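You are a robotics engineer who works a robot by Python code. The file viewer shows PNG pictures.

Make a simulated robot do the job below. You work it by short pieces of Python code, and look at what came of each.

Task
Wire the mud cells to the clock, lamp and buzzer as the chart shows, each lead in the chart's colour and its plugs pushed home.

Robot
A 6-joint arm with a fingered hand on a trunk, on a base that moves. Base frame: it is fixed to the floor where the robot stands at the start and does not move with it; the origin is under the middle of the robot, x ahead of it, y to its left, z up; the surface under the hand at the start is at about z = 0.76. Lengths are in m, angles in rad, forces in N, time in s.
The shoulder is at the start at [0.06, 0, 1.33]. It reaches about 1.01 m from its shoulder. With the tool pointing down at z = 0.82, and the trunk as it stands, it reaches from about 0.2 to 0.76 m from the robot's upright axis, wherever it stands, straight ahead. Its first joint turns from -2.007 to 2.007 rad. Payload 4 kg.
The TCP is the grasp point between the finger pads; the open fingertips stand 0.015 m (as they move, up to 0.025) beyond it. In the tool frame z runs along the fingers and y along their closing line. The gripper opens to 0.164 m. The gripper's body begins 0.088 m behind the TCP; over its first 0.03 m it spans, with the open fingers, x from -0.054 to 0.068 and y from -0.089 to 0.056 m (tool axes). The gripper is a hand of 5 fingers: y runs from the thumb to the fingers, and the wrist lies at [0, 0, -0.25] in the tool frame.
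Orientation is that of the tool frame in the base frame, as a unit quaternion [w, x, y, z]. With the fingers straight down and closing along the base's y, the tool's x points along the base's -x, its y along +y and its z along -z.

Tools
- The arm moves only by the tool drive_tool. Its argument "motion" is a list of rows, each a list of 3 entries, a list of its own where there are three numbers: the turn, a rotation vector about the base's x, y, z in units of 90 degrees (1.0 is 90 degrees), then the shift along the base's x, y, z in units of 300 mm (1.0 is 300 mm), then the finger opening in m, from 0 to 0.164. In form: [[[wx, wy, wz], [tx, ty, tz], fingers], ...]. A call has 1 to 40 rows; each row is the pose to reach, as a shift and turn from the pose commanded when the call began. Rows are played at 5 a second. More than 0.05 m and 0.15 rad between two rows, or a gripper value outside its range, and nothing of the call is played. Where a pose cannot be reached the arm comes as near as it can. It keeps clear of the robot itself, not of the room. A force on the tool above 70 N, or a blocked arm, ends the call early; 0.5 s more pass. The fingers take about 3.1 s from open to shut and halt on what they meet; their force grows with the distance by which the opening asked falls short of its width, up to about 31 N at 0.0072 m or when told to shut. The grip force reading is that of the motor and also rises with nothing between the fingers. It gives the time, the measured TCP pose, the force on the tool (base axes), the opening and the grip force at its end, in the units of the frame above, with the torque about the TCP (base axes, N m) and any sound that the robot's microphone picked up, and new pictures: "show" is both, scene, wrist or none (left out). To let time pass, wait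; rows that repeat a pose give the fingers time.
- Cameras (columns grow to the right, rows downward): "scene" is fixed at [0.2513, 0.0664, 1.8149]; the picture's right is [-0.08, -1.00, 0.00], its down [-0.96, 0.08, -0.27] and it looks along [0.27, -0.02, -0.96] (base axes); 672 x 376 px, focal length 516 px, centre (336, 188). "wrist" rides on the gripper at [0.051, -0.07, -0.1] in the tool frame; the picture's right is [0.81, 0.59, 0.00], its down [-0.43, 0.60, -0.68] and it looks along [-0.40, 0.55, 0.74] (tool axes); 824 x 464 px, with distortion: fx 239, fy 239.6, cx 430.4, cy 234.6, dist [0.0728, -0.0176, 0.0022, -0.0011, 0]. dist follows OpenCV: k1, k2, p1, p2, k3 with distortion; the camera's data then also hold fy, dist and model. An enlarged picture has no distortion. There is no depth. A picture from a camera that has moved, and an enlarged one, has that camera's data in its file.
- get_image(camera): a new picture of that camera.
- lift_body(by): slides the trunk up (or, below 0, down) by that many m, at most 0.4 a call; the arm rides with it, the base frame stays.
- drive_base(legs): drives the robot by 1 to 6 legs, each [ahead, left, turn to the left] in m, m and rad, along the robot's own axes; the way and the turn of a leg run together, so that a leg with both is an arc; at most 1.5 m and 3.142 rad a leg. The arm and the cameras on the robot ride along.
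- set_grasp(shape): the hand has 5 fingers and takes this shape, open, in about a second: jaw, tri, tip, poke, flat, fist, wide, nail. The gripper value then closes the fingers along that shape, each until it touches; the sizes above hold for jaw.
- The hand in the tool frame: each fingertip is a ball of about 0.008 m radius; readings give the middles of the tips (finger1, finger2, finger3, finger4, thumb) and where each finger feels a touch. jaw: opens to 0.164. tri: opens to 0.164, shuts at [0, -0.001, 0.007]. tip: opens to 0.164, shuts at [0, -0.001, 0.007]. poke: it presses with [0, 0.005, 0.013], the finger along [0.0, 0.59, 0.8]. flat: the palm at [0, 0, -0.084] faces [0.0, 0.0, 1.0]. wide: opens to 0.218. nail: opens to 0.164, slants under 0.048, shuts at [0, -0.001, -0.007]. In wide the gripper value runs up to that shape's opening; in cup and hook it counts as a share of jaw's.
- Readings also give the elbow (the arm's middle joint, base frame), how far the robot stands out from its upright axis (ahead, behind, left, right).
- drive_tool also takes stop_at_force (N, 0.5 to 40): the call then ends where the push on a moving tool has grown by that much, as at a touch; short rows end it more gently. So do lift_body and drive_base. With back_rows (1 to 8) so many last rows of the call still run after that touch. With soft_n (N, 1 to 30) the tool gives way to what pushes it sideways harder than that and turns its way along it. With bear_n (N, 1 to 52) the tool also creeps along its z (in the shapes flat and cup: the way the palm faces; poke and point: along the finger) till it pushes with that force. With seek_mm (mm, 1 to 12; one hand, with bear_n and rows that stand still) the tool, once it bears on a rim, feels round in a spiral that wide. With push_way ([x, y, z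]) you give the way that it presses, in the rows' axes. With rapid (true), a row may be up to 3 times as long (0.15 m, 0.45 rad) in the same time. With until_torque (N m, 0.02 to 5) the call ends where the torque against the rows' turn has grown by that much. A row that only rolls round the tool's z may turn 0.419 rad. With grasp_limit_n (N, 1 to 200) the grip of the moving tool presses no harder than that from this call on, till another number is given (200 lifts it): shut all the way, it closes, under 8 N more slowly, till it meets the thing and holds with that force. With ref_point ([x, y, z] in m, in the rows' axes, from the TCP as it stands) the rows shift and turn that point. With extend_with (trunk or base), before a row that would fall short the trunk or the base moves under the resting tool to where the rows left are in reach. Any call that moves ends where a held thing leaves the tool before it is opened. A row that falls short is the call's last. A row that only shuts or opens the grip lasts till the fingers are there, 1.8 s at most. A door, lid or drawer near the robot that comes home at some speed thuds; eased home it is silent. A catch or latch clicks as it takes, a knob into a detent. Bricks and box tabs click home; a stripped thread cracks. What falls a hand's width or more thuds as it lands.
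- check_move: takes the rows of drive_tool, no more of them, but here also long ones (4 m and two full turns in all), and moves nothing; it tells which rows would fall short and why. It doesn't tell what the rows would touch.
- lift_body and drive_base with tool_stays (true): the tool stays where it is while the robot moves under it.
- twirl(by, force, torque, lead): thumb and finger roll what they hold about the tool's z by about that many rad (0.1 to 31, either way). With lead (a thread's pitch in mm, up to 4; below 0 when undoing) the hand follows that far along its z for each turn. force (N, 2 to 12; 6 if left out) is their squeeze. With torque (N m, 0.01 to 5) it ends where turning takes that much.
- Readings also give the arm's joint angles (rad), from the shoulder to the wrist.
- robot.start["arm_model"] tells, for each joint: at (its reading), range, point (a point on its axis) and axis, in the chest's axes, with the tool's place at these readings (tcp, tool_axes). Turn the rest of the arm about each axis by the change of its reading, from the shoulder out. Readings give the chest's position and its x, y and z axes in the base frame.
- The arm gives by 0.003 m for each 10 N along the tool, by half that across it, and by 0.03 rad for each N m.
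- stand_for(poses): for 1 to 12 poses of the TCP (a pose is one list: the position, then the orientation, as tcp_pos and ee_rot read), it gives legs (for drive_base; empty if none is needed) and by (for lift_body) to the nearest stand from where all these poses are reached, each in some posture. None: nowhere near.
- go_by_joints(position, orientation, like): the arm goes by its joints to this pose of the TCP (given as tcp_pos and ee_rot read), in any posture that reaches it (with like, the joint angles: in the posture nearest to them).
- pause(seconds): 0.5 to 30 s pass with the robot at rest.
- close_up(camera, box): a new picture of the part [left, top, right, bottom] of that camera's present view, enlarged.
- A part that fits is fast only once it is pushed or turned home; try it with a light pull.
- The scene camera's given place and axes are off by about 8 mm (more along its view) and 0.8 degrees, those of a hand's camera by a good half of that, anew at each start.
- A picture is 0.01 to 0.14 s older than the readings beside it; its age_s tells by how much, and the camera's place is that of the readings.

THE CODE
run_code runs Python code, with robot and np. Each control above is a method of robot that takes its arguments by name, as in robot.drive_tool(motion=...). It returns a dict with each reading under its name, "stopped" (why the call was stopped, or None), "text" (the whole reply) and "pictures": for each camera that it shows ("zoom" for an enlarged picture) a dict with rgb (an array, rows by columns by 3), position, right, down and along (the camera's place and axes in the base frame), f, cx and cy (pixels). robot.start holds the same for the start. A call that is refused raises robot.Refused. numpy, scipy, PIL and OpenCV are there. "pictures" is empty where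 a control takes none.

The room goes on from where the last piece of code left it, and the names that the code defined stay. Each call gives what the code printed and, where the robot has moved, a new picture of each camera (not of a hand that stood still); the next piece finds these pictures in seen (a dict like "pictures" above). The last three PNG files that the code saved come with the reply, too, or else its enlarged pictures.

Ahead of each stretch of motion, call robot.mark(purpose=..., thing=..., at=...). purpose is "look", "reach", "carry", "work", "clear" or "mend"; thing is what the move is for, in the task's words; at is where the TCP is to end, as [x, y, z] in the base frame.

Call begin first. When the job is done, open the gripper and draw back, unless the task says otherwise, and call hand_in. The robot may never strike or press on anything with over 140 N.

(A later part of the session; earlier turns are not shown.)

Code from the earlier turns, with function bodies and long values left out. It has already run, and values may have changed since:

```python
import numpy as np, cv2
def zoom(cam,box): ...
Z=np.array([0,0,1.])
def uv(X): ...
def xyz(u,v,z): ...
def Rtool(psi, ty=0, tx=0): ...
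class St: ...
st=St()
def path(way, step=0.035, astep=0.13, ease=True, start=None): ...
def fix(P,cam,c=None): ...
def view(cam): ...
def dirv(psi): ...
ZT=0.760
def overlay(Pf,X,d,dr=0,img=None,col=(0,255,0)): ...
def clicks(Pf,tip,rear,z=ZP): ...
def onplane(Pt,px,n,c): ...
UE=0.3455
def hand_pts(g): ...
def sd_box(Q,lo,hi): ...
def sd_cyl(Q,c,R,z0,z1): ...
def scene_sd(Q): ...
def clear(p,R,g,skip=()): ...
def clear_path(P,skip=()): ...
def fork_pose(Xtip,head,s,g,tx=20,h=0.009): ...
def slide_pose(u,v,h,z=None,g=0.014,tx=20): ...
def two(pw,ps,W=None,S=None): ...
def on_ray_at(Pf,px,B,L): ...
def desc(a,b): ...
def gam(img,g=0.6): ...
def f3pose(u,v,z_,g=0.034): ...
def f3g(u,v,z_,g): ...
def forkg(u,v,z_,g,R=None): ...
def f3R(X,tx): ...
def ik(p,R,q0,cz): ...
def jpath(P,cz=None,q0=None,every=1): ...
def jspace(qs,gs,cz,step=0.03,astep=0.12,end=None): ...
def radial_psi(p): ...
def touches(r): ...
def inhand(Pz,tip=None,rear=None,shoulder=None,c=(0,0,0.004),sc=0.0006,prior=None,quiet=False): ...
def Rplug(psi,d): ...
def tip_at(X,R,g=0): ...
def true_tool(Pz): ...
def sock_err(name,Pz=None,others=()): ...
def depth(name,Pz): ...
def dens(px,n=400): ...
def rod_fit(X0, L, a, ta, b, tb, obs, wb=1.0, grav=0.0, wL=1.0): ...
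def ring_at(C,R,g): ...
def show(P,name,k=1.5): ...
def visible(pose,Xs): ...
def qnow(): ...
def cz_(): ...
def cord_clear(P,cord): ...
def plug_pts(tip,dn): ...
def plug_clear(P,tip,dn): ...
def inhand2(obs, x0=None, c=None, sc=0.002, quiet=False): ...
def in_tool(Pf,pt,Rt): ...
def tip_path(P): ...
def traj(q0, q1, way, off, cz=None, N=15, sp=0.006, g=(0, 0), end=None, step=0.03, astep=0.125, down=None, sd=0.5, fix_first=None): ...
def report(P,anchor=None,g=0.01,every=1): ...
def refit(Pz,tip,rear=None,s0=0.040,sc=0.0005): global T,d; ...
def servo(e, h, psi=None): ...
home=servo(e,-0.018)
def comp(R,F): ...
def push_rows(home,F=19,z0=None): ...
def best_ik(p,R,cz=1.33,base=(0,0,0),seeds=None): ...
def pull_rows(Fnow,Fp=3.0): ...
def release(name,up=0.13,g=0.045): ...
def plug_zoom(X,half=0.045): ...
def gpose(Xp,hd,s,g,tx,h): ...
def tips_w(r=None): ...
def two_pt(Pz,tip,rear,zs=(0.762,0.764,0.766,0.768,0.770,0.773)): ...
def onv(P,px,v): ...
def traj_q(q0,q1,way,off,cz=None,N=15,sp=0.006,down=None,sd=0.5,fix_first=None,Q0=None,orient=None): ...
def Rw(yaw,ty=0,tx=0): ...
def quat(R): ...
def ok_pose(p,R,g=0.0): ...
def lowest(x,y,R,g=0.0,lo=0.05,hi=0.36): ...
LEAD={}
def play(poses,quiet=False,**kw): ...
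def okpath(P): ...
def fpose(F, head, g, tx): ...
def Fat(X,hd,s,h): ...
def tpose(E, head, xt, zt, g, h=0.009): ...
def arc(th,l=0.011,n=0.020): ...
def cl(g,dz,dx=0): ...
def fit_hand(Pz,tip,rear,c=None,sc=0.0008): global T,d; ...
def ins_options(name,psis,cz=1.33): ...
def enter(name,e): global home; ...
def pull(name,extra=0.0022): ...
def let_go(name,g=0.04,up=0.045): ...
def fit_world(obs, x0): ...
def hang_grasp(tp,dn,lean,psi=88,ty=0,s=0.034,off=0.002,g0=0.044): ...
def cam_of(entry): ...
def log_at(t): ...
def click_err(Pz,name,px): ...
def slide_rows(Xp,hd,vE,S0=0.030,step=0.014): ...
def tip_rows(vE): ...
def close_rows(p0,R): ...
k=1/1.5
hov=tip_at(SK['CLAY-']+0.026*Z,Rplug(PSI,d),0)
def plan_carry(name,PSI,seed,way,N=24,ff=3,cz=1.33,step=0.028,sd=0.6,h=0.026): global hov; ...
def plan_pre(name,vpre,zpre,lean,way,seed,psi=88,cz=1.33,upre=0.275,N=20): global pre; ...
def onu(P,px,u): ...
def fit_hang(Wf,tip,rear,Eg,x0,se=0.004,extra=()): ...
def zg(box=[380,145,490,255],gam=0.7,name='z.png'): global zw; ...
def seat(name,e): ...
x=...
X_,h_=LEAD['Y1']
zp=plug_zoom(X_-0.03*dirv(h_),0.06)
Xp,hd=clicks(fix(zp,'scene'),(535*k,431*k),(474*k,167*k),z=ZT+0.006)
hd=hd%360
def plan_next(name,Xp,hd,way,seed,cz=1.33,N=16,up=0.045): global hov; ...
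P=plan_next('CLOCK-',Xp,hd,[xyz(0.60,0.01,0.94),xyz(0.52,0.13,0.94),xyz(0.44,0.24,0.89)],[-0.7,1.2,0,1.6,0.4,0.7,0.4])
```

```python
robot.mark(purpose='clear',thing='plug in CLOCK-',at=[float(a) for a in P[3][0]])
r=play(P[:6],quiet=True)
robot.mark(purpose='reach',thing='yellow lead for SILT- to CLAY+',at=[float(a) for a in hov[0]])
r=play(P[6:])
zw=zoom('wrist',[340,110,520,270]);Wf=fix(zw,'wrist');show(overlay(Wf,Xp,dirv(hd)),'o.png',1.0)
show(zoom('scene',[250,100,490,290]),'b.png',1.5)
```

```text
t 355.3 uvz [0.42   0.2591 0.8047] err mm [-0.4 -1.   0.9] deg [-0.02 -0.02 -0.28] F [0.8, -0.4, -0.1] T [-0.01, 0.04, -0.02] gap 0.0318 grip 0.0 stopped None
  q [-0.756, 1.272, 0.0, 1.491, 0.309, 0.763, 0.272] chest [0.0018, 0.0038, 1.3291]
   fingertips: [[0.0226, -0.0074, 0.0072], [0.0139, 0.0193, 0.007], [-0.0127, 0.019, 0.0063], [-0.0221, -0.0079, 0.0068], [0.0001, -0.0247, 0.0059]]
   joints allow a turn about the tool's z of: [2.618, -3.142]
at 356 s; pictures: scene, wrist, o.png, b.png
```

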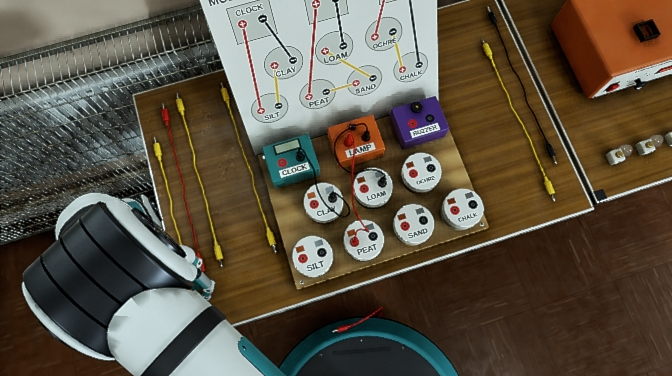

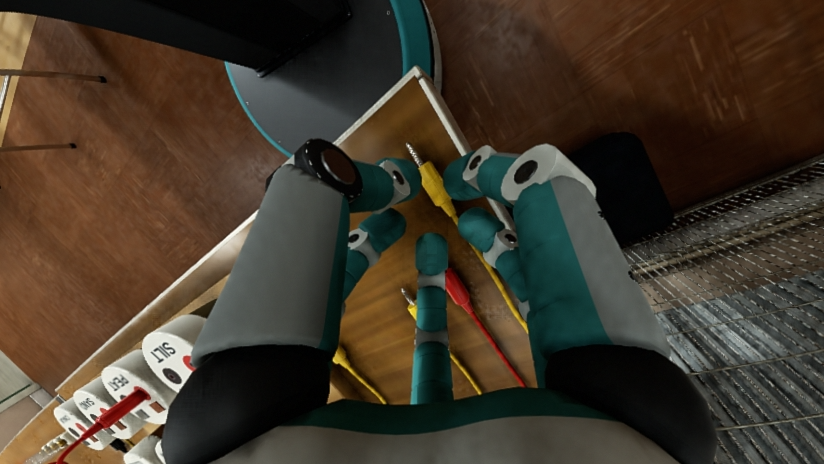

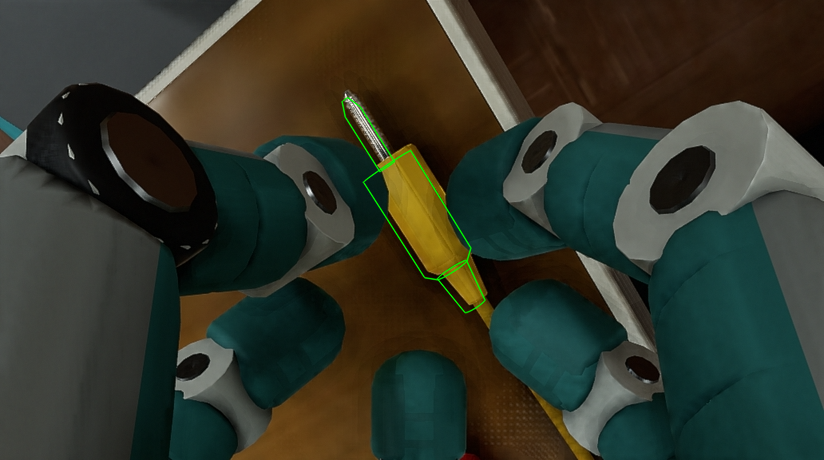

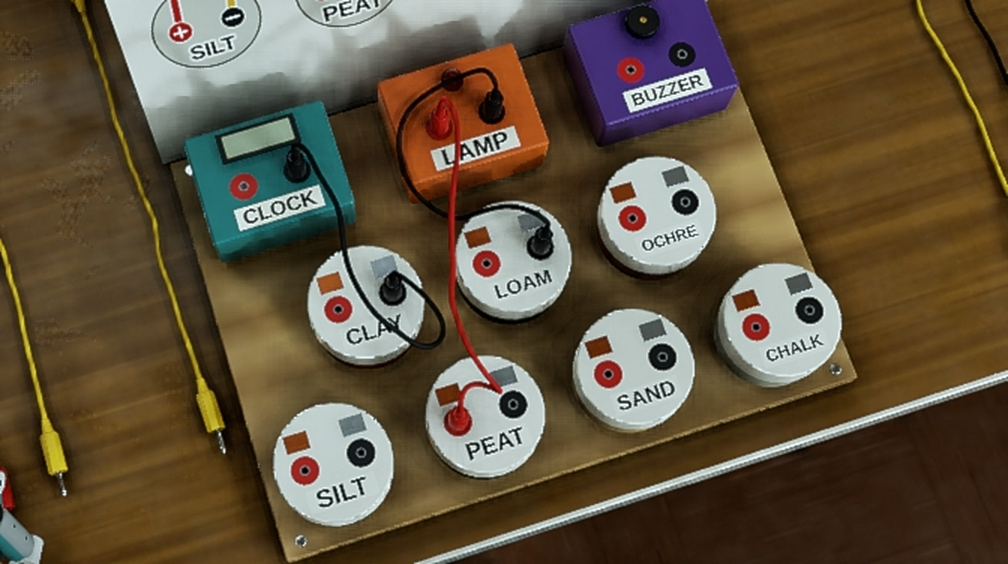

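```python
Xw,hw=clicks(Wf,(347,92),(479,302),z=ZT+0.006);hw%=360
pt,Rt=true_tool(zw);dlt=st.p-pt;print('cmd - pic',(uv(dlt)*1e3).round(1))
Xp=Xw+0.5*np.r_[dlt[:2],0];hd=hw;vE=uv(Xp)[1]+np.sin(np.radians(hd))*(uv(Xp)[0]-UE)*0.5
P=slide_rows(Xp,hd,vE);jpath(P,every=0);assert okpath(P)
robot.mark(purpose='work',thing='yellow lead, slide its plug to the table edge',at=[float(a) for a in P[-1][0]])
r=play(P,stop_at_force=12);print(tips_w())
zw=zoom('wrist',[340,110,520,270]);Wf=fix(zw,'wrist');Xe=xyz(UE-0.030,vE,ZT+0.006);show(overlay(Wf,Xe,dirv(180)),'o.png',1.5)
```

```text
tip [0.3747 0.2614 0.766 ] heading 179.8 len 0.0557
cmd - pic [ 0.2 -0.6 -0.3]
max dq 0.05 max e 0.0002 min margin 0.61
t 359.8 uvz [0.3563 0.2615 0.7823] err mm [-0.8  0.1  1.1] deg [ 0.05 -0.01  0.01] F [-0.8, 0.2, 0.2] T [-0.02, -0.01, 0.0] gap 0.0201 grip 0.1 stopped None
  q [-0.822, 1.283, 0.0, 1.613, 0.407, 0.648, 0.22] chest [0.0014, 0.0039, 1.329]
   fingertips: [[0.0171, -0.0065, 0.0064], [0.0115, 0.0144, 0.0065], [-0.0098, 0.0147, 0.0053], [-0.0175, -0.0055, 0.0064], [-0.0003, -0.0177, 0.0066]]
   joints allow a turn about the tool's z of: [2.793, -3.142]
[[0.3477 0.2786 0.7793]
 [0.3666 0.273  0.7703]
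 [0.3674 0.2517 0.7713]
 [0.3486 0.244  0.7788]
 [0.3374 0.2612 0.7838]]
at 360 s; pictures: scene, wrist, o.png
```

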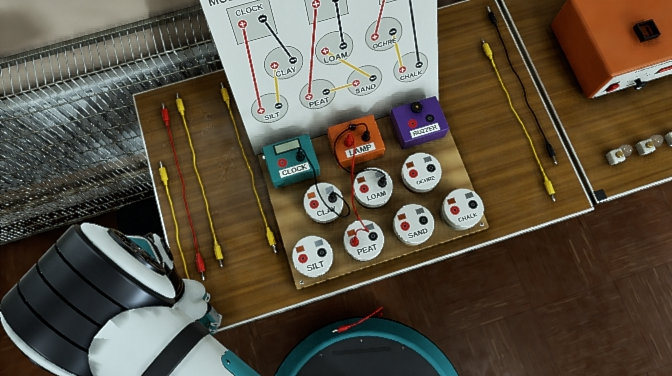

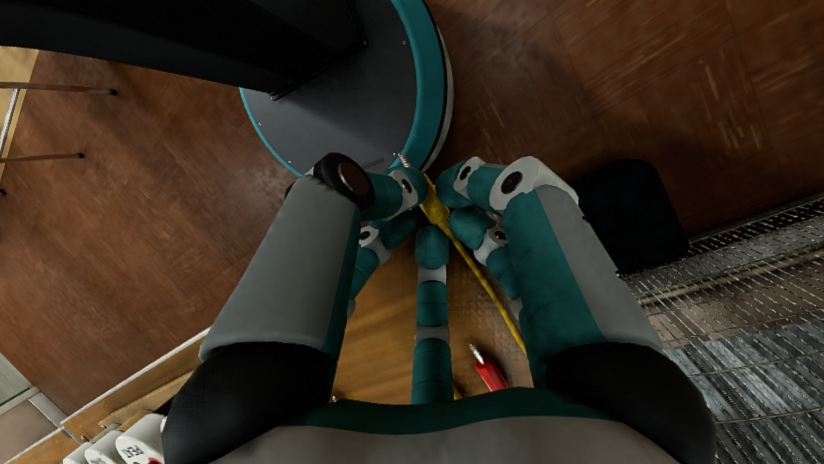

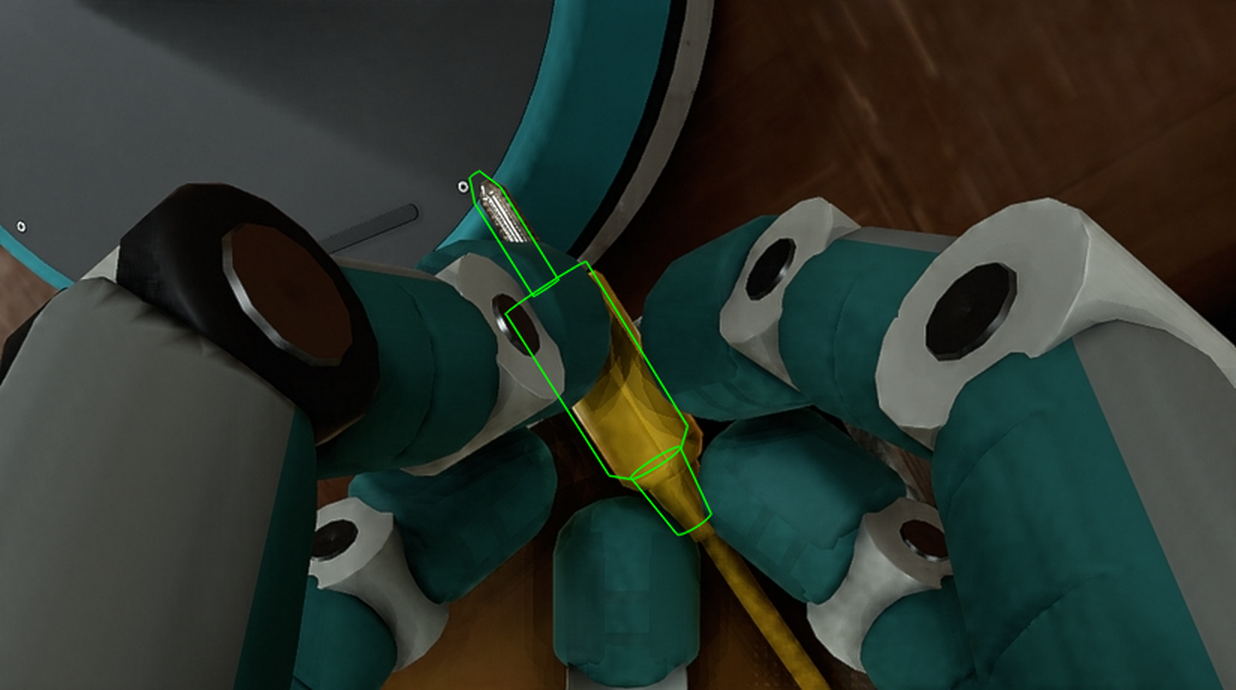

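```python
Xe,he=clicks(Wf,(483*k,181*k),(702*k,531*k),z=ZT+0.006)
pt,Rt=true_tool(zw);dlt=st.p-pt;print('cmd - pic',(uv(dlt)*1e3).round(1))
def tpose2(E,xt,zt,g,h,ty):
    r_=g/2+0.008;h=h+abs(np.sin(np.radians(ty)))*0.588*r_;tx=np.degrees(np.arcsin((zt-h)/(1.809*r_)));R=Rtool(90,ty,tx)
    return E+xt*dirv(180)+zt*Z-R@np.array([0,-r_,0.0065]),R,g
def tip_rows2(vE,ty=0):
    E=xyz(UE,vE,ZT)
    return [tpose2(E,0.011,0.0235,0.029,0.0105,ty/3),tpose2(E,0.011,0.022,0.029,0.0095,ty*2/3)]+[tpose2(E,*arc(th),0.029,0.0092,ty) for th in (4,13,22,30,37)]
def scan_ty(vE,cz=1.33):
    for ty in (-4,-3,-2,-1,0,1,2,3,4):
        PP=tip_rows2(vE,ty);PP+=close_rows(PP[-1][0],PP[-1][1]);q=qnow();o=[]
        for x in PP: q2,e,_=ik(x[0],x[1],q,cz);o.append((np.abs(q2-q).max(),e));q=q2
        print(ty,'max dq %.2f e %.4f'%tuple(np.array(o).max(0)),q.round(2))
vE=uv(Xe)[1]+0.0003
scan_ty(vE)
```

```text
tip [0.3167 0.2617 0.766 ] heading 179.9 len 0.0553
cmd - pic [-0.9 -1.  -1.2]
-4 max dq 1.23 e 0.0001 [-0.98  1.17  0.    1.97  2.56  0.07 -1.81]
-3 max dq 1.31 e 0.0001 [-0.98  1.17  0.    1.96  2.42  0.04 -1.66]
-2 max dq 0.80 e 0.0002 [-0.99  1.17  0.    1.95  1.95  0.02 -1.19]
-1 max dq 0.14 e 0.0002 [-0.99  1.17  0.    1.94  0.6   0.02  0.17]
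0 max dq 0.29 e 0.0000 [-1.    1.17  0.    1.93  0.08  0.04  0.69]
1 max dq 0.42 e 0.0001 [-1.01  1.17  0.    1.92 -0.22  0.06  1.  ]
2 max dq 0.46 e 0.0001 [-1.02  1.18  0.    1.92 -0.39  0.08  1.18]
3 max dq 0.45 e 0.0002 [-1.03  1.18  0.    1.91 -0.48  0.1   1.29]
4 max dq 0.43 e 0.0002 [-1.04  1.18  0.    1.9  -0.55  0.12  1.36]
at 360 s; pictures: none, as the robot has not moved
```

```python
vE=0.2614
P=tip_rows2(vE,-0.8);jpath(P,every=0);assert okpath(P+close_rows(P[-1][0],P[-1][1]))
robot.mark(purpose='reach',thing='yellow lead plug, tip it up over the edge and grip it',at=[float(a) for a in P[-1][0]])
r=play(P,stop_at_force=12);print(tips_w());zg(gam=0.9)
```

```text
max dq 0.15 max e 0.0001 min margin 0.64
t 362.6 uvz [0.3472 0.2605 0.7764] err mm [ 0.2 -0.8  0.5] deg [-0.04 -0.3   0.12] F [0.0, 0.1, 1.3] T [-0.01, -0.01, 0.0] gap 0.0289 grip 0.0 stopped None
  q [-0.981, 1.173, 0.0, 1.937, 0.471, 0.016, 0.281] chest [0.0016, 0.0029, 1.3293]
   fingertips: [[0.0218, -0.0073, 0.0064], [0.0133, 0.0177, 0.0059], [-0.0137, 0.0175, 0.0055], [-0.0212, -0.0075, 0.0074], [-0.0003, -0.0232, 0.0068]]
   touch: [-, -, -, -, [0.0, -0.0184, 0.0119]]
   joints allow a turn about the tool's z of: [5.061, -4.363]
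[[0.3399 0.2824 0.7702]
 [0.3649 0.2739 0.7708]
 [0.3648 0.2469 0.7708]
 [0.3398 0.2394 0.7687]
 [0.3241 0.2602 0.7695]]
at 363 s; pictures: scene, wrist, z.png
```

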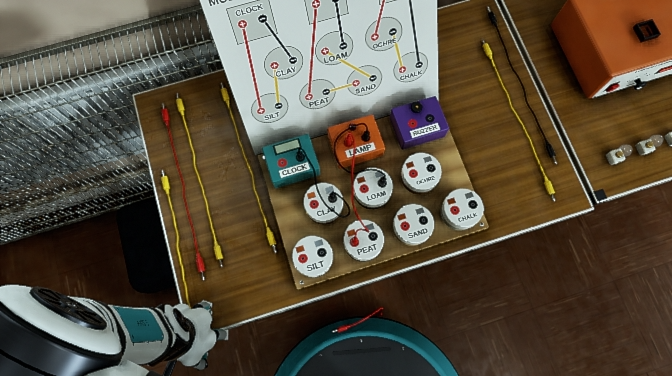

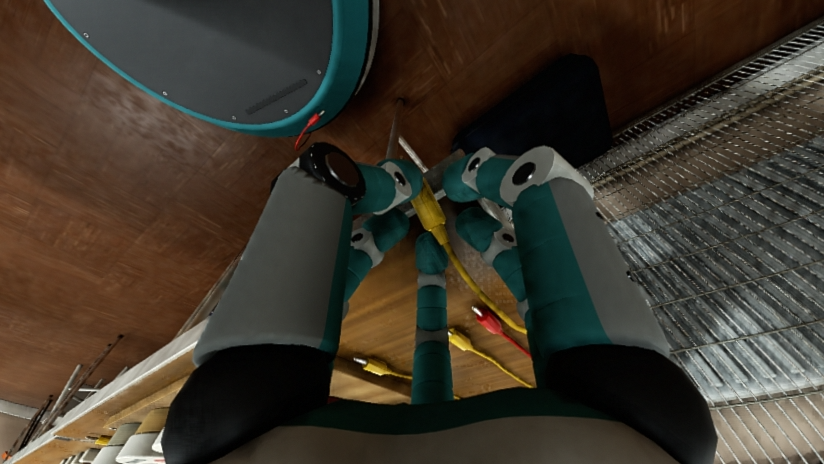

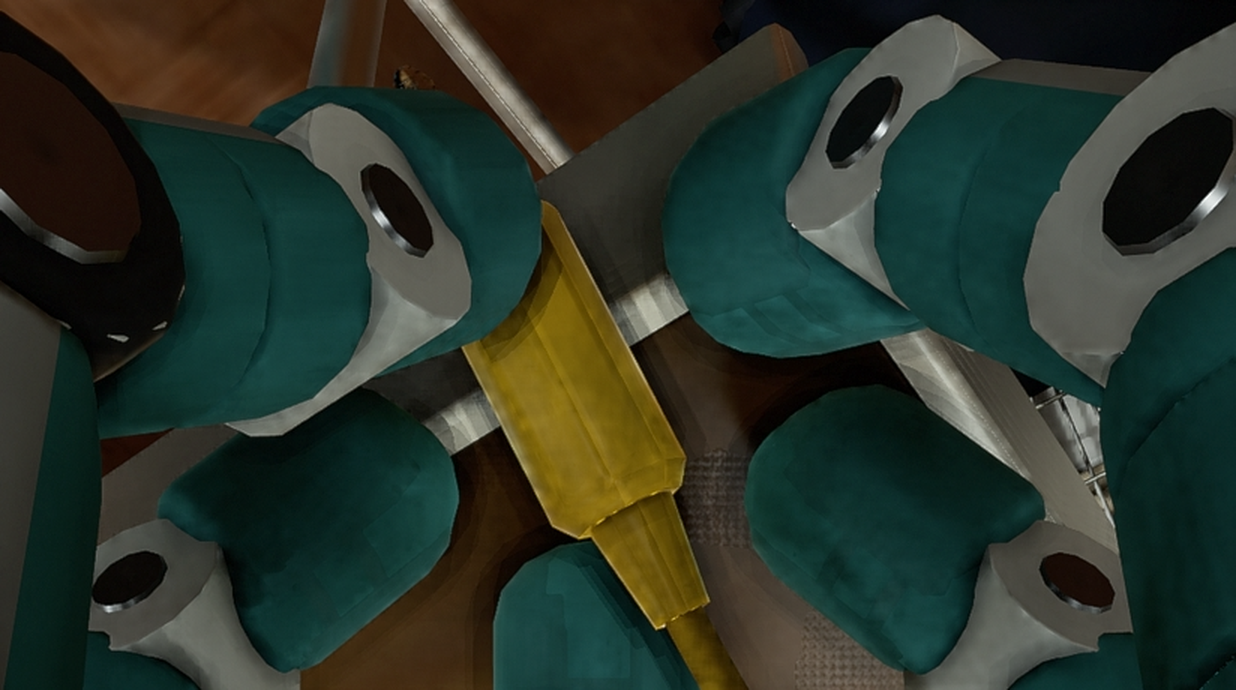

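```python
P=close_rows(st.p.copy(),st.R.copy());assert okpath(P)
r=play(P,grasp_limit_n=15);print(tips_w());view('wrist');zg(gam=0.9)
```

```text
t 366.6 uvz [0.3409 0.2605 0.7798] err mm [-0.1 -0.8  0.9] deg [-0.04 -0.3   0.12] F [-0.6, -0.3, -0.5] T [0.03, -0.03, 0.01] gap 0.025 grip 10.7 stopped None
  q [-0.993, 1.162, 0.0, 1.953, 0.476, 0.012, 0.288] chest [0.0016, 0.0029, 1.3293]
   fingertips: [[0.0108, -0.0047, 0.0019], [0.0078, 0.0089, 0.0027], [-0.0081, 0.0101, 0.0015], [-0.011, -0.0033, 0.0021], [-0.0002, -0.0131, 0.0025]]
   touch: [[0.006, -0.0024, 0.0027], [0.0031, 0.0047, 0.0018], [-0.0038, 0.0054, 0.0028], [-0.0058, -0.0029, 0.0034], [-0.0002, -0.0084, 0.0038]]
   joints allow a turn about the tool's z of: [5.061, -4.014]
[[0.3361 0.2714 0.778 ]
 [0.3498 0.2684 0.7772]
 [0.351  0.2525 0.7783]
 [0.3376 0.2496 0.7775]
 [0.3278 0.2603 0.7772]]
at 367 s; pictures: scene, wrist, z.png
```

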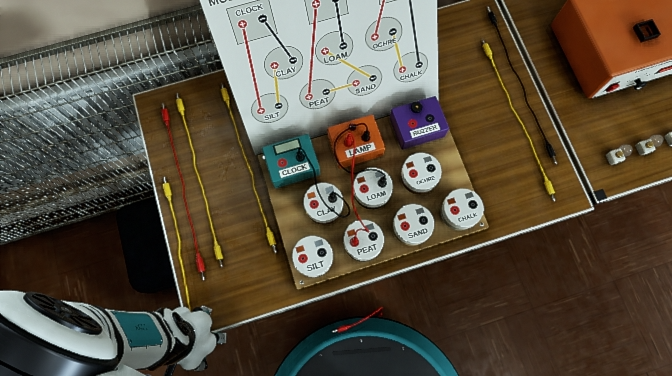

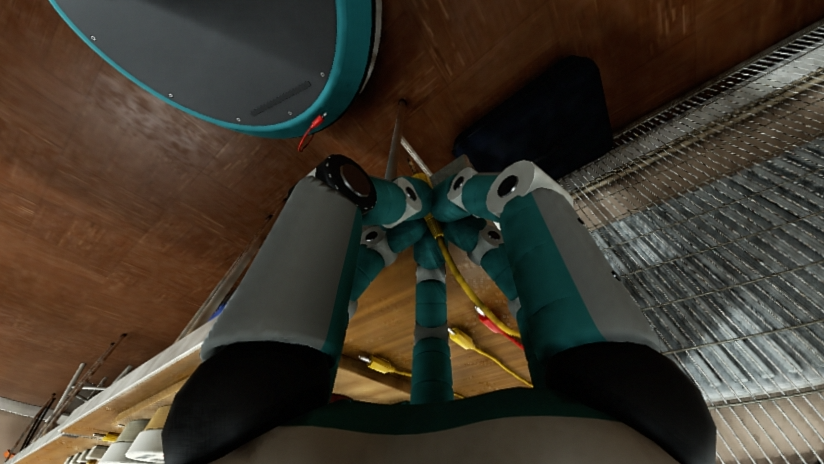

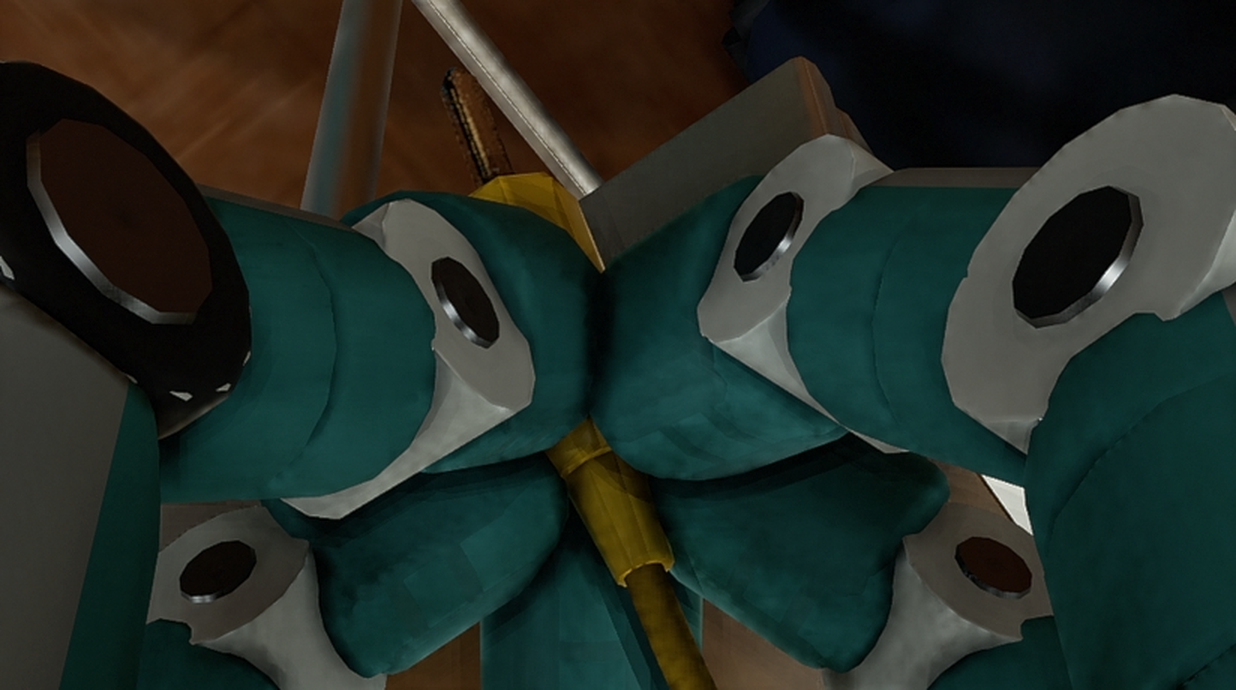

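```python
fit_hand(zw,(457*k,70*k),(644*k,572*k))
ins_options('SILT-',[-72,-50,-36,0,36])
PSI=-45
way=[xyz(0.305,0.26,0.79),xyz(0.290,0.26,0.92),xyz(0.278,0.25,1.04),xyz(0.265,0.19,1.04),xyz(0.27,0.10,0.97),xyz(0.29,0.03,0.90),xyz(0.35,0.0,0.865)]
P=plan_carry('SILT-',PSI,[-0.5,1.1,0,1.7,-0.4,0.9,2.6],way,N=22,ff=3);report(P,every=3);jpath(P,every=3);print(okpath(P))
```

```text
T [ 0.0003 -0.0229  0.0402] d [-0.01  -0.518  0.855] tilt 31.2 sd [0.0003 0.0003 0.0006 0.0091 0.0175] cost 0.9
 s of fingers [0.0423, 0.0486, 0.0501, 0.0427, 0.0374] world dir [-0.51 -0.   -0.86]
-72 (0.033, 'PEAT', 'f1.0') []
-50 (0.0348, 'PEAT', 'f2.0') [[-0.42, 1.13, 0.0, 1.77, -0.38, 0.76, 2.99], [-0.42, 1.13, 0.0, 1.77, 2.76, -0.76, -0.16], [-0.42, 1.13, 0.0, 1.77, -0.38, 0.76, 2.98]]
-36 (0.0343, 'PEAT', 'f2.0') [[-0.48, 1.11, 0.0, 1.83, -0.55, 0.71, 2.96], [-0.48, 1.11, 0.0, 1.83, 2.6, -0.71, -0.18], [-0.48, 1.11, 0.0, 1.83, -0.54, 0.71, 2.96]]
0 (0.0354, 'PEAT', 'f3.0') [[-0.59, 1.07, 0.0, 2.03, 1.98, -0.56, -0.06]]
36 (0.0336, 'PEAT', 'f3.0') [[-0.59, 1.06, 0.0, 2.24, 1.07, -0.6, 0.28]]
end q [-0.44  1.    0.    1.87 -0.42  0.78  2.95]
min clear (0.0162, 'table', 'f3.0') 29 rows
max dq 0.15 max e 0.0001 min margin 0.06
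0 [0.315 0.262 0.752] (0.0162, 'table', 'f3.0')  dir [-0.51  0.   -0.86] win [1. 0. 0.]
3 [0.299 0.262 0.834] (0.099, 'table', 'f3.0')  dir [-0.53  0.01 -0.85] win [ 1. -0. -0.]
6 [0.29  0.261 0.917] (0.1826, 'table', 'f2.0')  dir [-0.51  0.03 -0.86] win [ 1.  -0.1  0. ]
9 [0.283 0.26  0.999] (0.2665, 'table', 'f2.0')  dir [-0.45  0.07 -0.89] win [ 1.  -0.3  0.1]
12 [0.271 0.221 1.04 ] (0.3099, 'table', 'f1.0')  dir [-0.38  0.11 -0.92] win [ 0.8 -0.5  0.2]
15 [0.264 0.156 1.021] (0.2697, 'SILT', 'f2.0')  dir [-0.34  0.08 -0.94] win [ 0.6 -0.7  0.3]
18 [0.27  0.102 0.972] (0.2079, 'SILT', 'f1.0')  dir [-0.32  0.06 -0.95] win [ 0.4 -0.9  0.4]
21 [0.28  0.048 0.92 ] (0.1456, 'SILT', 'f1.0')  dir [-0.28  0.05 -0.96] win [ 0.1 -0.9  0.5]
24 [0.324 0.01  0.876] (0.0871, 'SILT', 'f1.0')  dir [-0.19  0.04 -0.98] win [-0.3 -0.8  0.5]
27 [ 0.407 -0.008  0.85 ] (0.0503, 'plugPEAT+', 'f2.0')  dir [-0.03  0.01 -1.  ] win [-0.6 -0.6  0.5]
28 [ 0.421 -0.009  0.848] (0.0469, 'plugPEAT+', 'f2.0')  dir [ 0.  0. -1.] win [-0.6 -0.6  0.5]
0 [-1.    1.13  1.98  0.4   0.02  0.37] dq 0.08 e 0.0001 margin 0.59 elbow [0.3  0.22 1.44] wrist [0.34 0.26 1.04]
3 [-1.02  0.89  2.14  0.13  0.11  0.68] dq 0.11 e 0.0000 margin 0.42 elbow [0.27 0.2  1.52] wrist [0.32 0.26 1.12]
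6 [-1.06  0.64  2.26 -0.08  0.26  1.03] dq 0.11 e 0.0000 margin 0.31 elbow [0.22 0.16 1.59] wrist [0.31 0.27 1.21]
9 [-1.12  0.38  2.34 -0.2   0.44  1.34] dq 0.11 e 0.0000 margin 0.22 elbow [0.16 0.12 1.64] wrist [0.29 0.27 1.29]
12 [-1.14  0.23  2.41 -0.29  0.62  1.73] dq 0.11 e 0.0000 margin 0.15 elbow [0.13 0.08 1.66] wrist [0.27 0.26 1.33]
15 [-1.07  0.3   2.44 -0.34  0.71  2.02] dq 0.09 e 0.0000 margin 0.13 elbow [0.15 0.09 1.66] wrist [0.28 0.24 1.3 ]
18 [-0.94  0.5   2.39 -0.39  0.7   2.29] dq 0.08 e 0.0000 margin 0.18 elbow [0.21 0.12 1.62] wrist [0.32 0.21 1.24]
21 [-0.76  0.72  2.29 -0.43  0.7   2.52] dq 0.07 e 0.0000 margin 0.28 elbow [0.28 0.12 1.57] wrist [0.36 0.17 1.17]
24 [-0.58  0.89  2.12 -0.45  0.73  2.73] dq 0.07 e 0.0000 margin 0.27 elbow [0.34 0.09 1.52] wrist [0.42 0.12 1.13]
27 [-0.45  0.99  1.9  -0.43  0.78  2.92] dq 0.07 e 0.0000 margin 0.08 elbow [0.37 0.06 1.49] wrist [0.5  0.09 1.11]
28 [-0.44  1.    1.87 -0.42  0.78  2.95] dq 0.04 e 0.0000 margin 0.06 elbow [0.37 0.05 1.49] wrist [0.51 0.09 1.11]
max dq 0.15 max e 0.0001 min margin 0.06
True
at 368 s; pictures: scene, wrist
```

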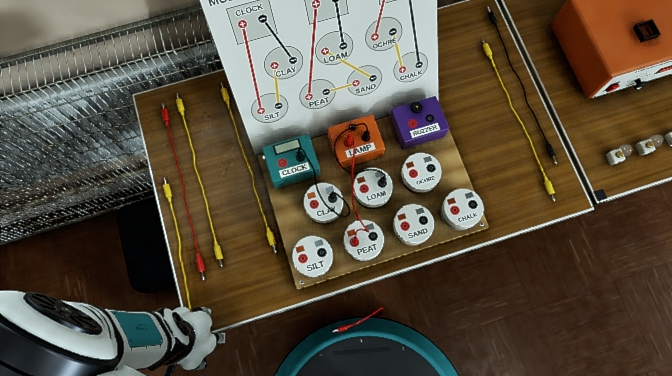

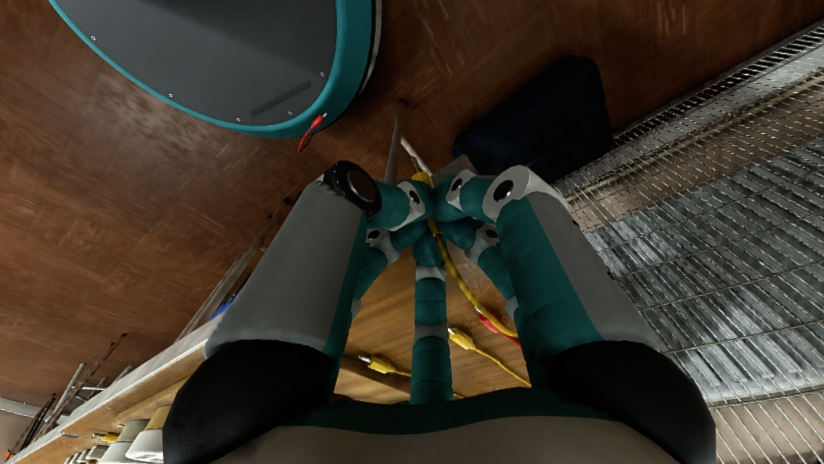

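```python
PSI=-38
P=plan_carry('SILT-',PSI,[-0.5,1.1,0,1.7,-0.4,0.9,2.6],way,N=22,ff=3);jpath(P,every=0);assert okpath(P)
robot.mark(purpose='carry',thing='yellow lead, first plug to SILT-',at=[float(a) for a in hov[0]])
r=play(P);zg(gam=0.9)
```

```text
end q [-0.47  0.99  0.    1.9  -0.5   0.75  2.93]
max dq 0.15 max e 0.0001 min margin 0.07
t 375.1 uvz [ 0.421 -0.007  0.894] err mm [-0.8  0.6 -0.3] deg [-0.55 -0.    0.13] F [0.1, 0.9, -0.4] T [0.0, 0.0, 0.01] gap 0.0185 grip 14.9 stopped None
  q [-0.469, 0.99, 0.0, 1.908, -0.51, 0.75, 2.943] chest [0.0025, 0.0023, 1.3293]
   fingertips: [[0.0099, -0.0029, 0.0024], [0.007, 0.0075, 0.0029], [-0.0069, 0.0076, 0.0032], [-0.0085, -0.0037, 0.0026], [0.0008, -0.0113, 0.0029]]
   touch: [[0.0061, -0.0025, 0.0038], [0.0046, 0.0049, 0.0037], [-0.0041, 0.004, 0.0027], [-0.0066, -0.0027, 0.0054], [0.001, -0.0054, 0.0053]]
   joints allow a turn about the tool's z of: [0.0, -5.934]
at 375 s; pictures: scene, wrist, z.png
```

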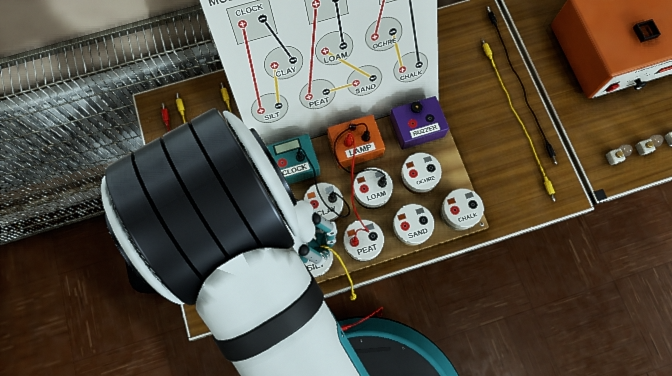

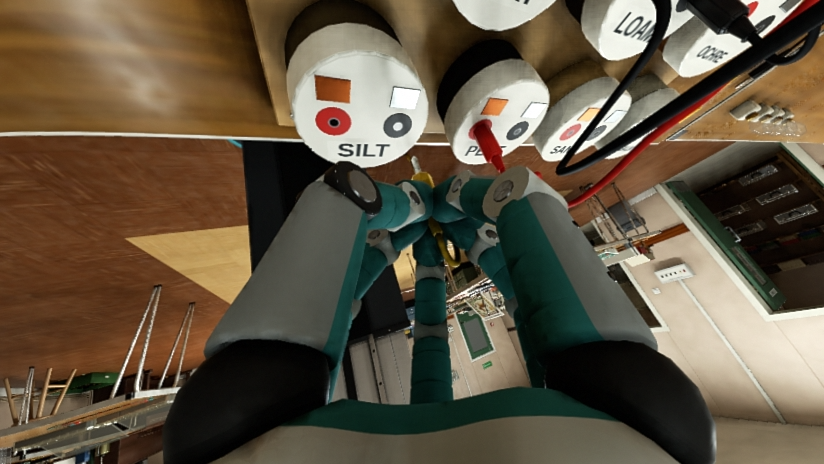

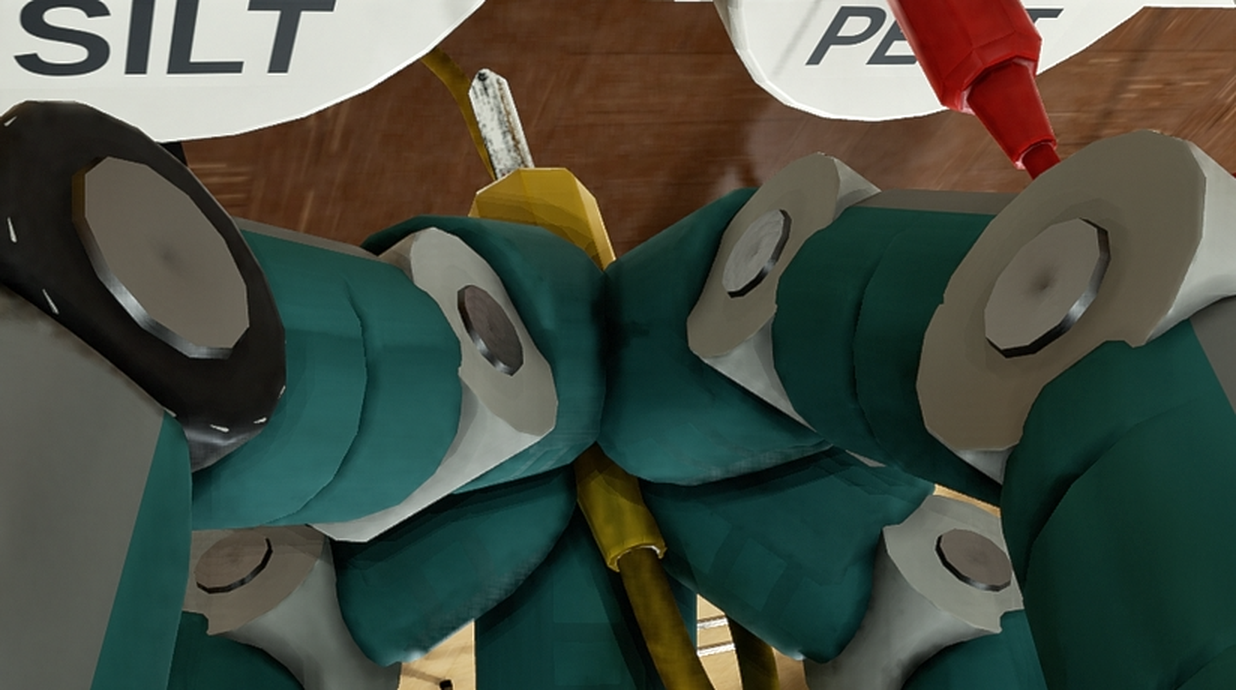

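```python
def near(name,tip,rear,others=()):
    fit_hand(zw,(tip[0]*k,tip[1]*k),(rear[0]*k,rear[1]*k))
    e=sock_err(name,others=others)
    x=servo(e,0.005,PSI);print(clear(*x));P=path([x],step=0.012);assert okpath(P+[servo(e,-0.024,PSI)] if False else P)
    r=play(P);zg([380,125,490,235],gam=0.9)
near('SILT-',(485,71),(637,556),['SILT+'])
```

```text
T [ 0.0013 -0.0201  0.0436] d [ 0.011 -0.454  0.891] tilt 27.0 sd [0.0003 0.0003 0.0007 0.0086 0.0146] cost 0.5
 s of fingers [0.0445, 0.0488, 0.0487, 0.0441, 0.0403] world dir [-0.03 -0.08 -1.  ]
SILT- d(uv) mm [-0.1  1.5] R 9.38 q 1.0 | SILT+ d(uv) mm [-0.1  1.3] R 9.36 q 1.0 | 
tip - socket mm [-1.15 -4.74 22.8 ] seen dir [-0.0085 -0.0802 -0.9967]
(0.0359, 'SILT', 'f5.0')
t 375.9 uvz [ 0.4225 -0.0056  0.8772] err mm [-0.3  1.2  0.4] deg [-0.31 -0.09  0.03] F [1.0, -0.1, 0.2] T [-0.01, 0.0, 0.02] gap 0.0185 grip 14.9 stopped None
  q [-0.442, 1.004, 0.0, 1.92, -0.489, 0.656, 2.902] chest [0.0025, 0.0021, 1.3293]
   fingertips: [[0.0099, -0.0029, 0.0024], [0.007, 0.0075, 0.0029], [-0.0069, 0.0076, 0.0032], [-0.0085, -0.0037, 0.0026], [0.0008, -0.0113, 0.0029]]
   touch: [[0.0056, -0.0022, 0.0039], [0.0036, 0.0051, 0.004], [-0.0046, 0.0038, 0.003], [-0.0059, -0.0024, 0.0056], [0.0013, -0.0062, 0.0042]]
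   joints allow a turn about the tool's z of: [0.0, -5.76]
at 376 s; pictures: scene, wrist, z.png
```

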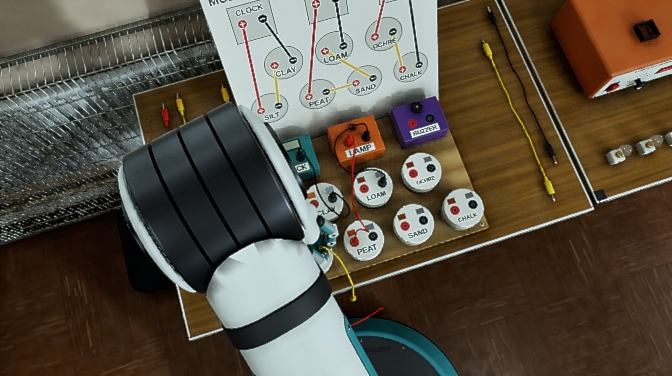

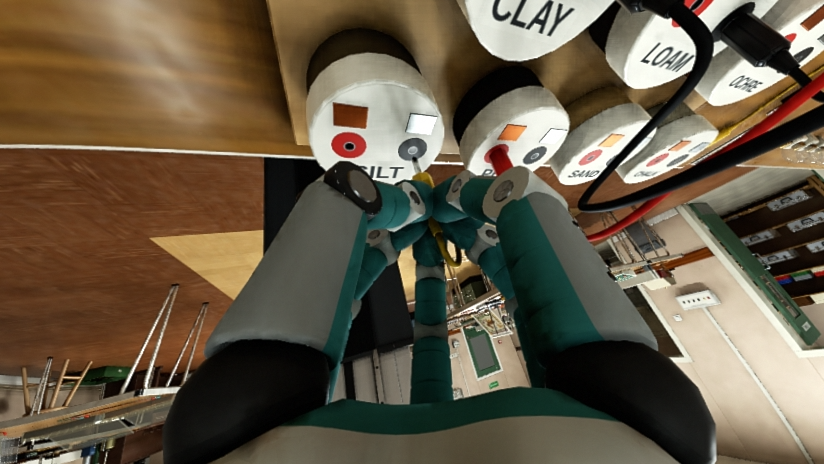

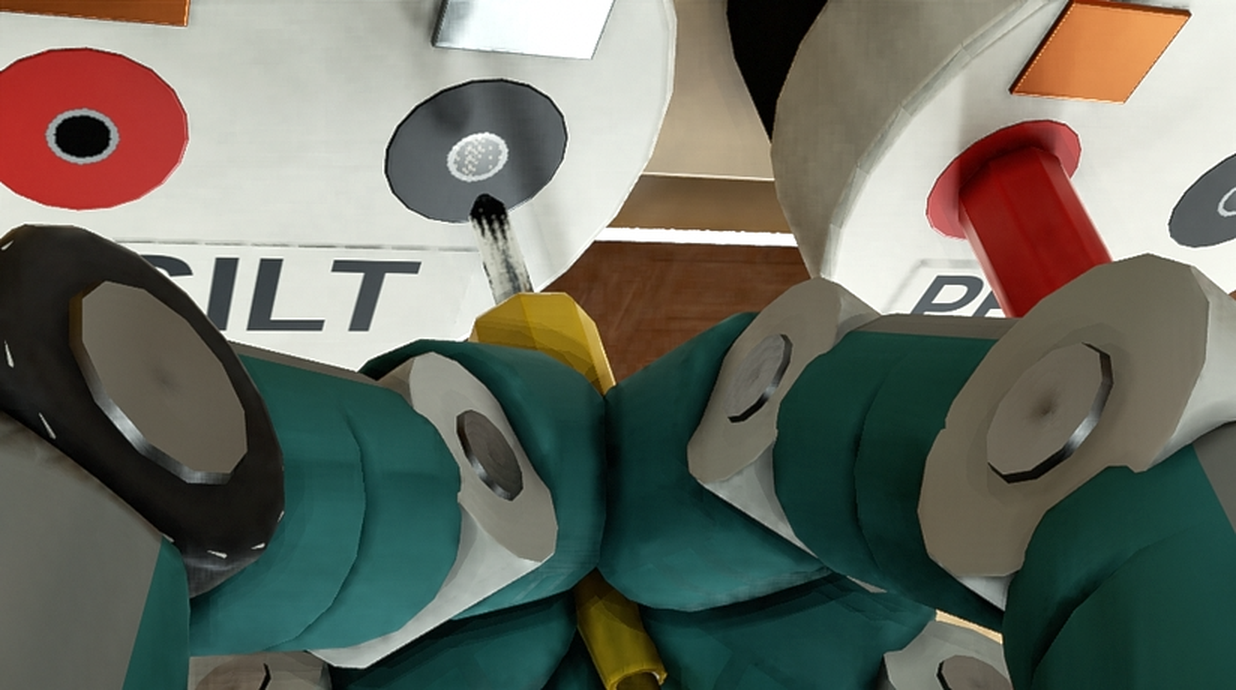

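```python
def seat(name,e,extra=0.0024):
    r,left=enter(name,e)
    if left>0.0115: print('NOT IN');return False
    r=play(push_rows(home,19),stop_at_force=24,grasp_limit_n=22)
    heard='snap' in r['text'];print('snap',heard);depth(name,view('wrist'))
    if not heard: return False
    r=pull(name,extra);return True
refit(zw,(486*k,196*k),s0=0.045)
e=click_err(zw,'SILT-',(477*k,157*k))
ok=seat('SILT-',e);zg([380,125,490,235],gam=0.9)
zs=zoom('scene',[310,240,400,320]);show(zs,'zs.png',1.5)
```

```text
T [ 0.0013 -0.0199  0.0437] d [ 0.012 -0.449  0.894] tilt 26.7 moved mm [0.  0.2 0.1] cost 0.0
tip - socket mm [-0.29  0.18  5.02] socket vs map [-0.1  1.2  0. ]
t 377.6 uvz [ 0.4223 -0.0069  0.8602] err mm [-0.5  0.1  0.4] deg [-0.31 -0.09  0.03] F [-0.3, 0.3, 3.0] T [0.03, -0.02, -0.03] gap 0.0185 grip 14.5 stopped None
  q [-0.44, 1.045, 0.0, 1.894, -0.501, 0.642, 2.916] chest [0.0024, 0.0023, 1.3293]
   fingertips: [[0.0099, -0.0029, 0.0024], [0.007, 0.0075, 0.0029], [-0.0069, 0.0076, 0.0032], [-0.0085, -0.0037, 0.0026], [0.0008, -0.0113, 0.0029]]
   touch: [[0.0057, -0.0026, 0.0045], [0.0039, 0.0052, 0.0042], [-0.0034, 0.0054, 0.0026], [-0.0059, -0.0026, 0.0053], [0.0012, -0.0053, 0.0045]]
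   joints allow a turn about the tool's z of: [0.0, -5.934]
left to home mm 6.0
t 378.8 uvz [ 0.4229 -0.0066  0.8534] err mm [0.5 1.5 4.7] deg [-0.36 -0.3   0.08] F [0.3, 2.3, 16.8] T [0.01, 0.03, 0.0] gap 0.0171 grip 21.7 stopped None
  q [-0.44, 1.068, 0.0, 1.878, -0.504, 0.635, 2.92] chest [0.0014, 0.0012, 1.3293]
   fingertips: [[0.0085, -0.0033, 0.0025], [0.0067, 0.0077, 0.0021], [-0.0069, 0.0076, 0.0032], [-0.0085, -0.0037, 0.0026], [-0.0004, -0.0091, 0.0034]]
   touch: [[0.0056, -0.002, 0.0065], [0.0039, 0.005, 0.0041], [-0.0038, 0.0044, 0.0041], [-0.007, -0.004, 0.0083], [-0.0013, -0.0048, 0.0045]]
   joints allow a turn about the tool's z of: [0.0, -5.934]
   heard: snap
snap True
tip - socket (model) mm [  0.7   0.4 -15.4]
t 379.8 uvz [ 0.4225 -0.0077  0.8542] err mm [-0.2 -1.1 -2.3] deg [-0.23 -0.22  0.05] F [0.4, 0.7, -6.5] T [0.06, -0.04, -0.01] gap 0.0162 grip 22.1 stopped None
  q [-0.44, 1.059, 0.0, 1.887, -0.506, 0.632, 2.922] chest [0.003, 0.0016, 1.3289]
   fingertips: [[0.0093, -0.0034, 0.0024], [0.0063, 0.0072, 0.0024], [-0.0074, 0.007, 0.003], [-0.0091, -0.0038, 0.0031], [0.0004, -0.01, 0.0033]]
   touch: [[0.0064, -0.002, 0.0067], [0.0027, 0.0037, 0.0035], [-0.0044, 0.0039, 0.0029], [-0.0061, -0.0046, 0.0068], [-0.0006, -0.0065, 0.0052]]
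   joints allow a turn about the tool's z of: [0.0, -5.934]
tip - socket (model) mm [ -0.    0.9 -15.7]
at 380 s; pictures: scene, wrist, z.png, zs.png
```

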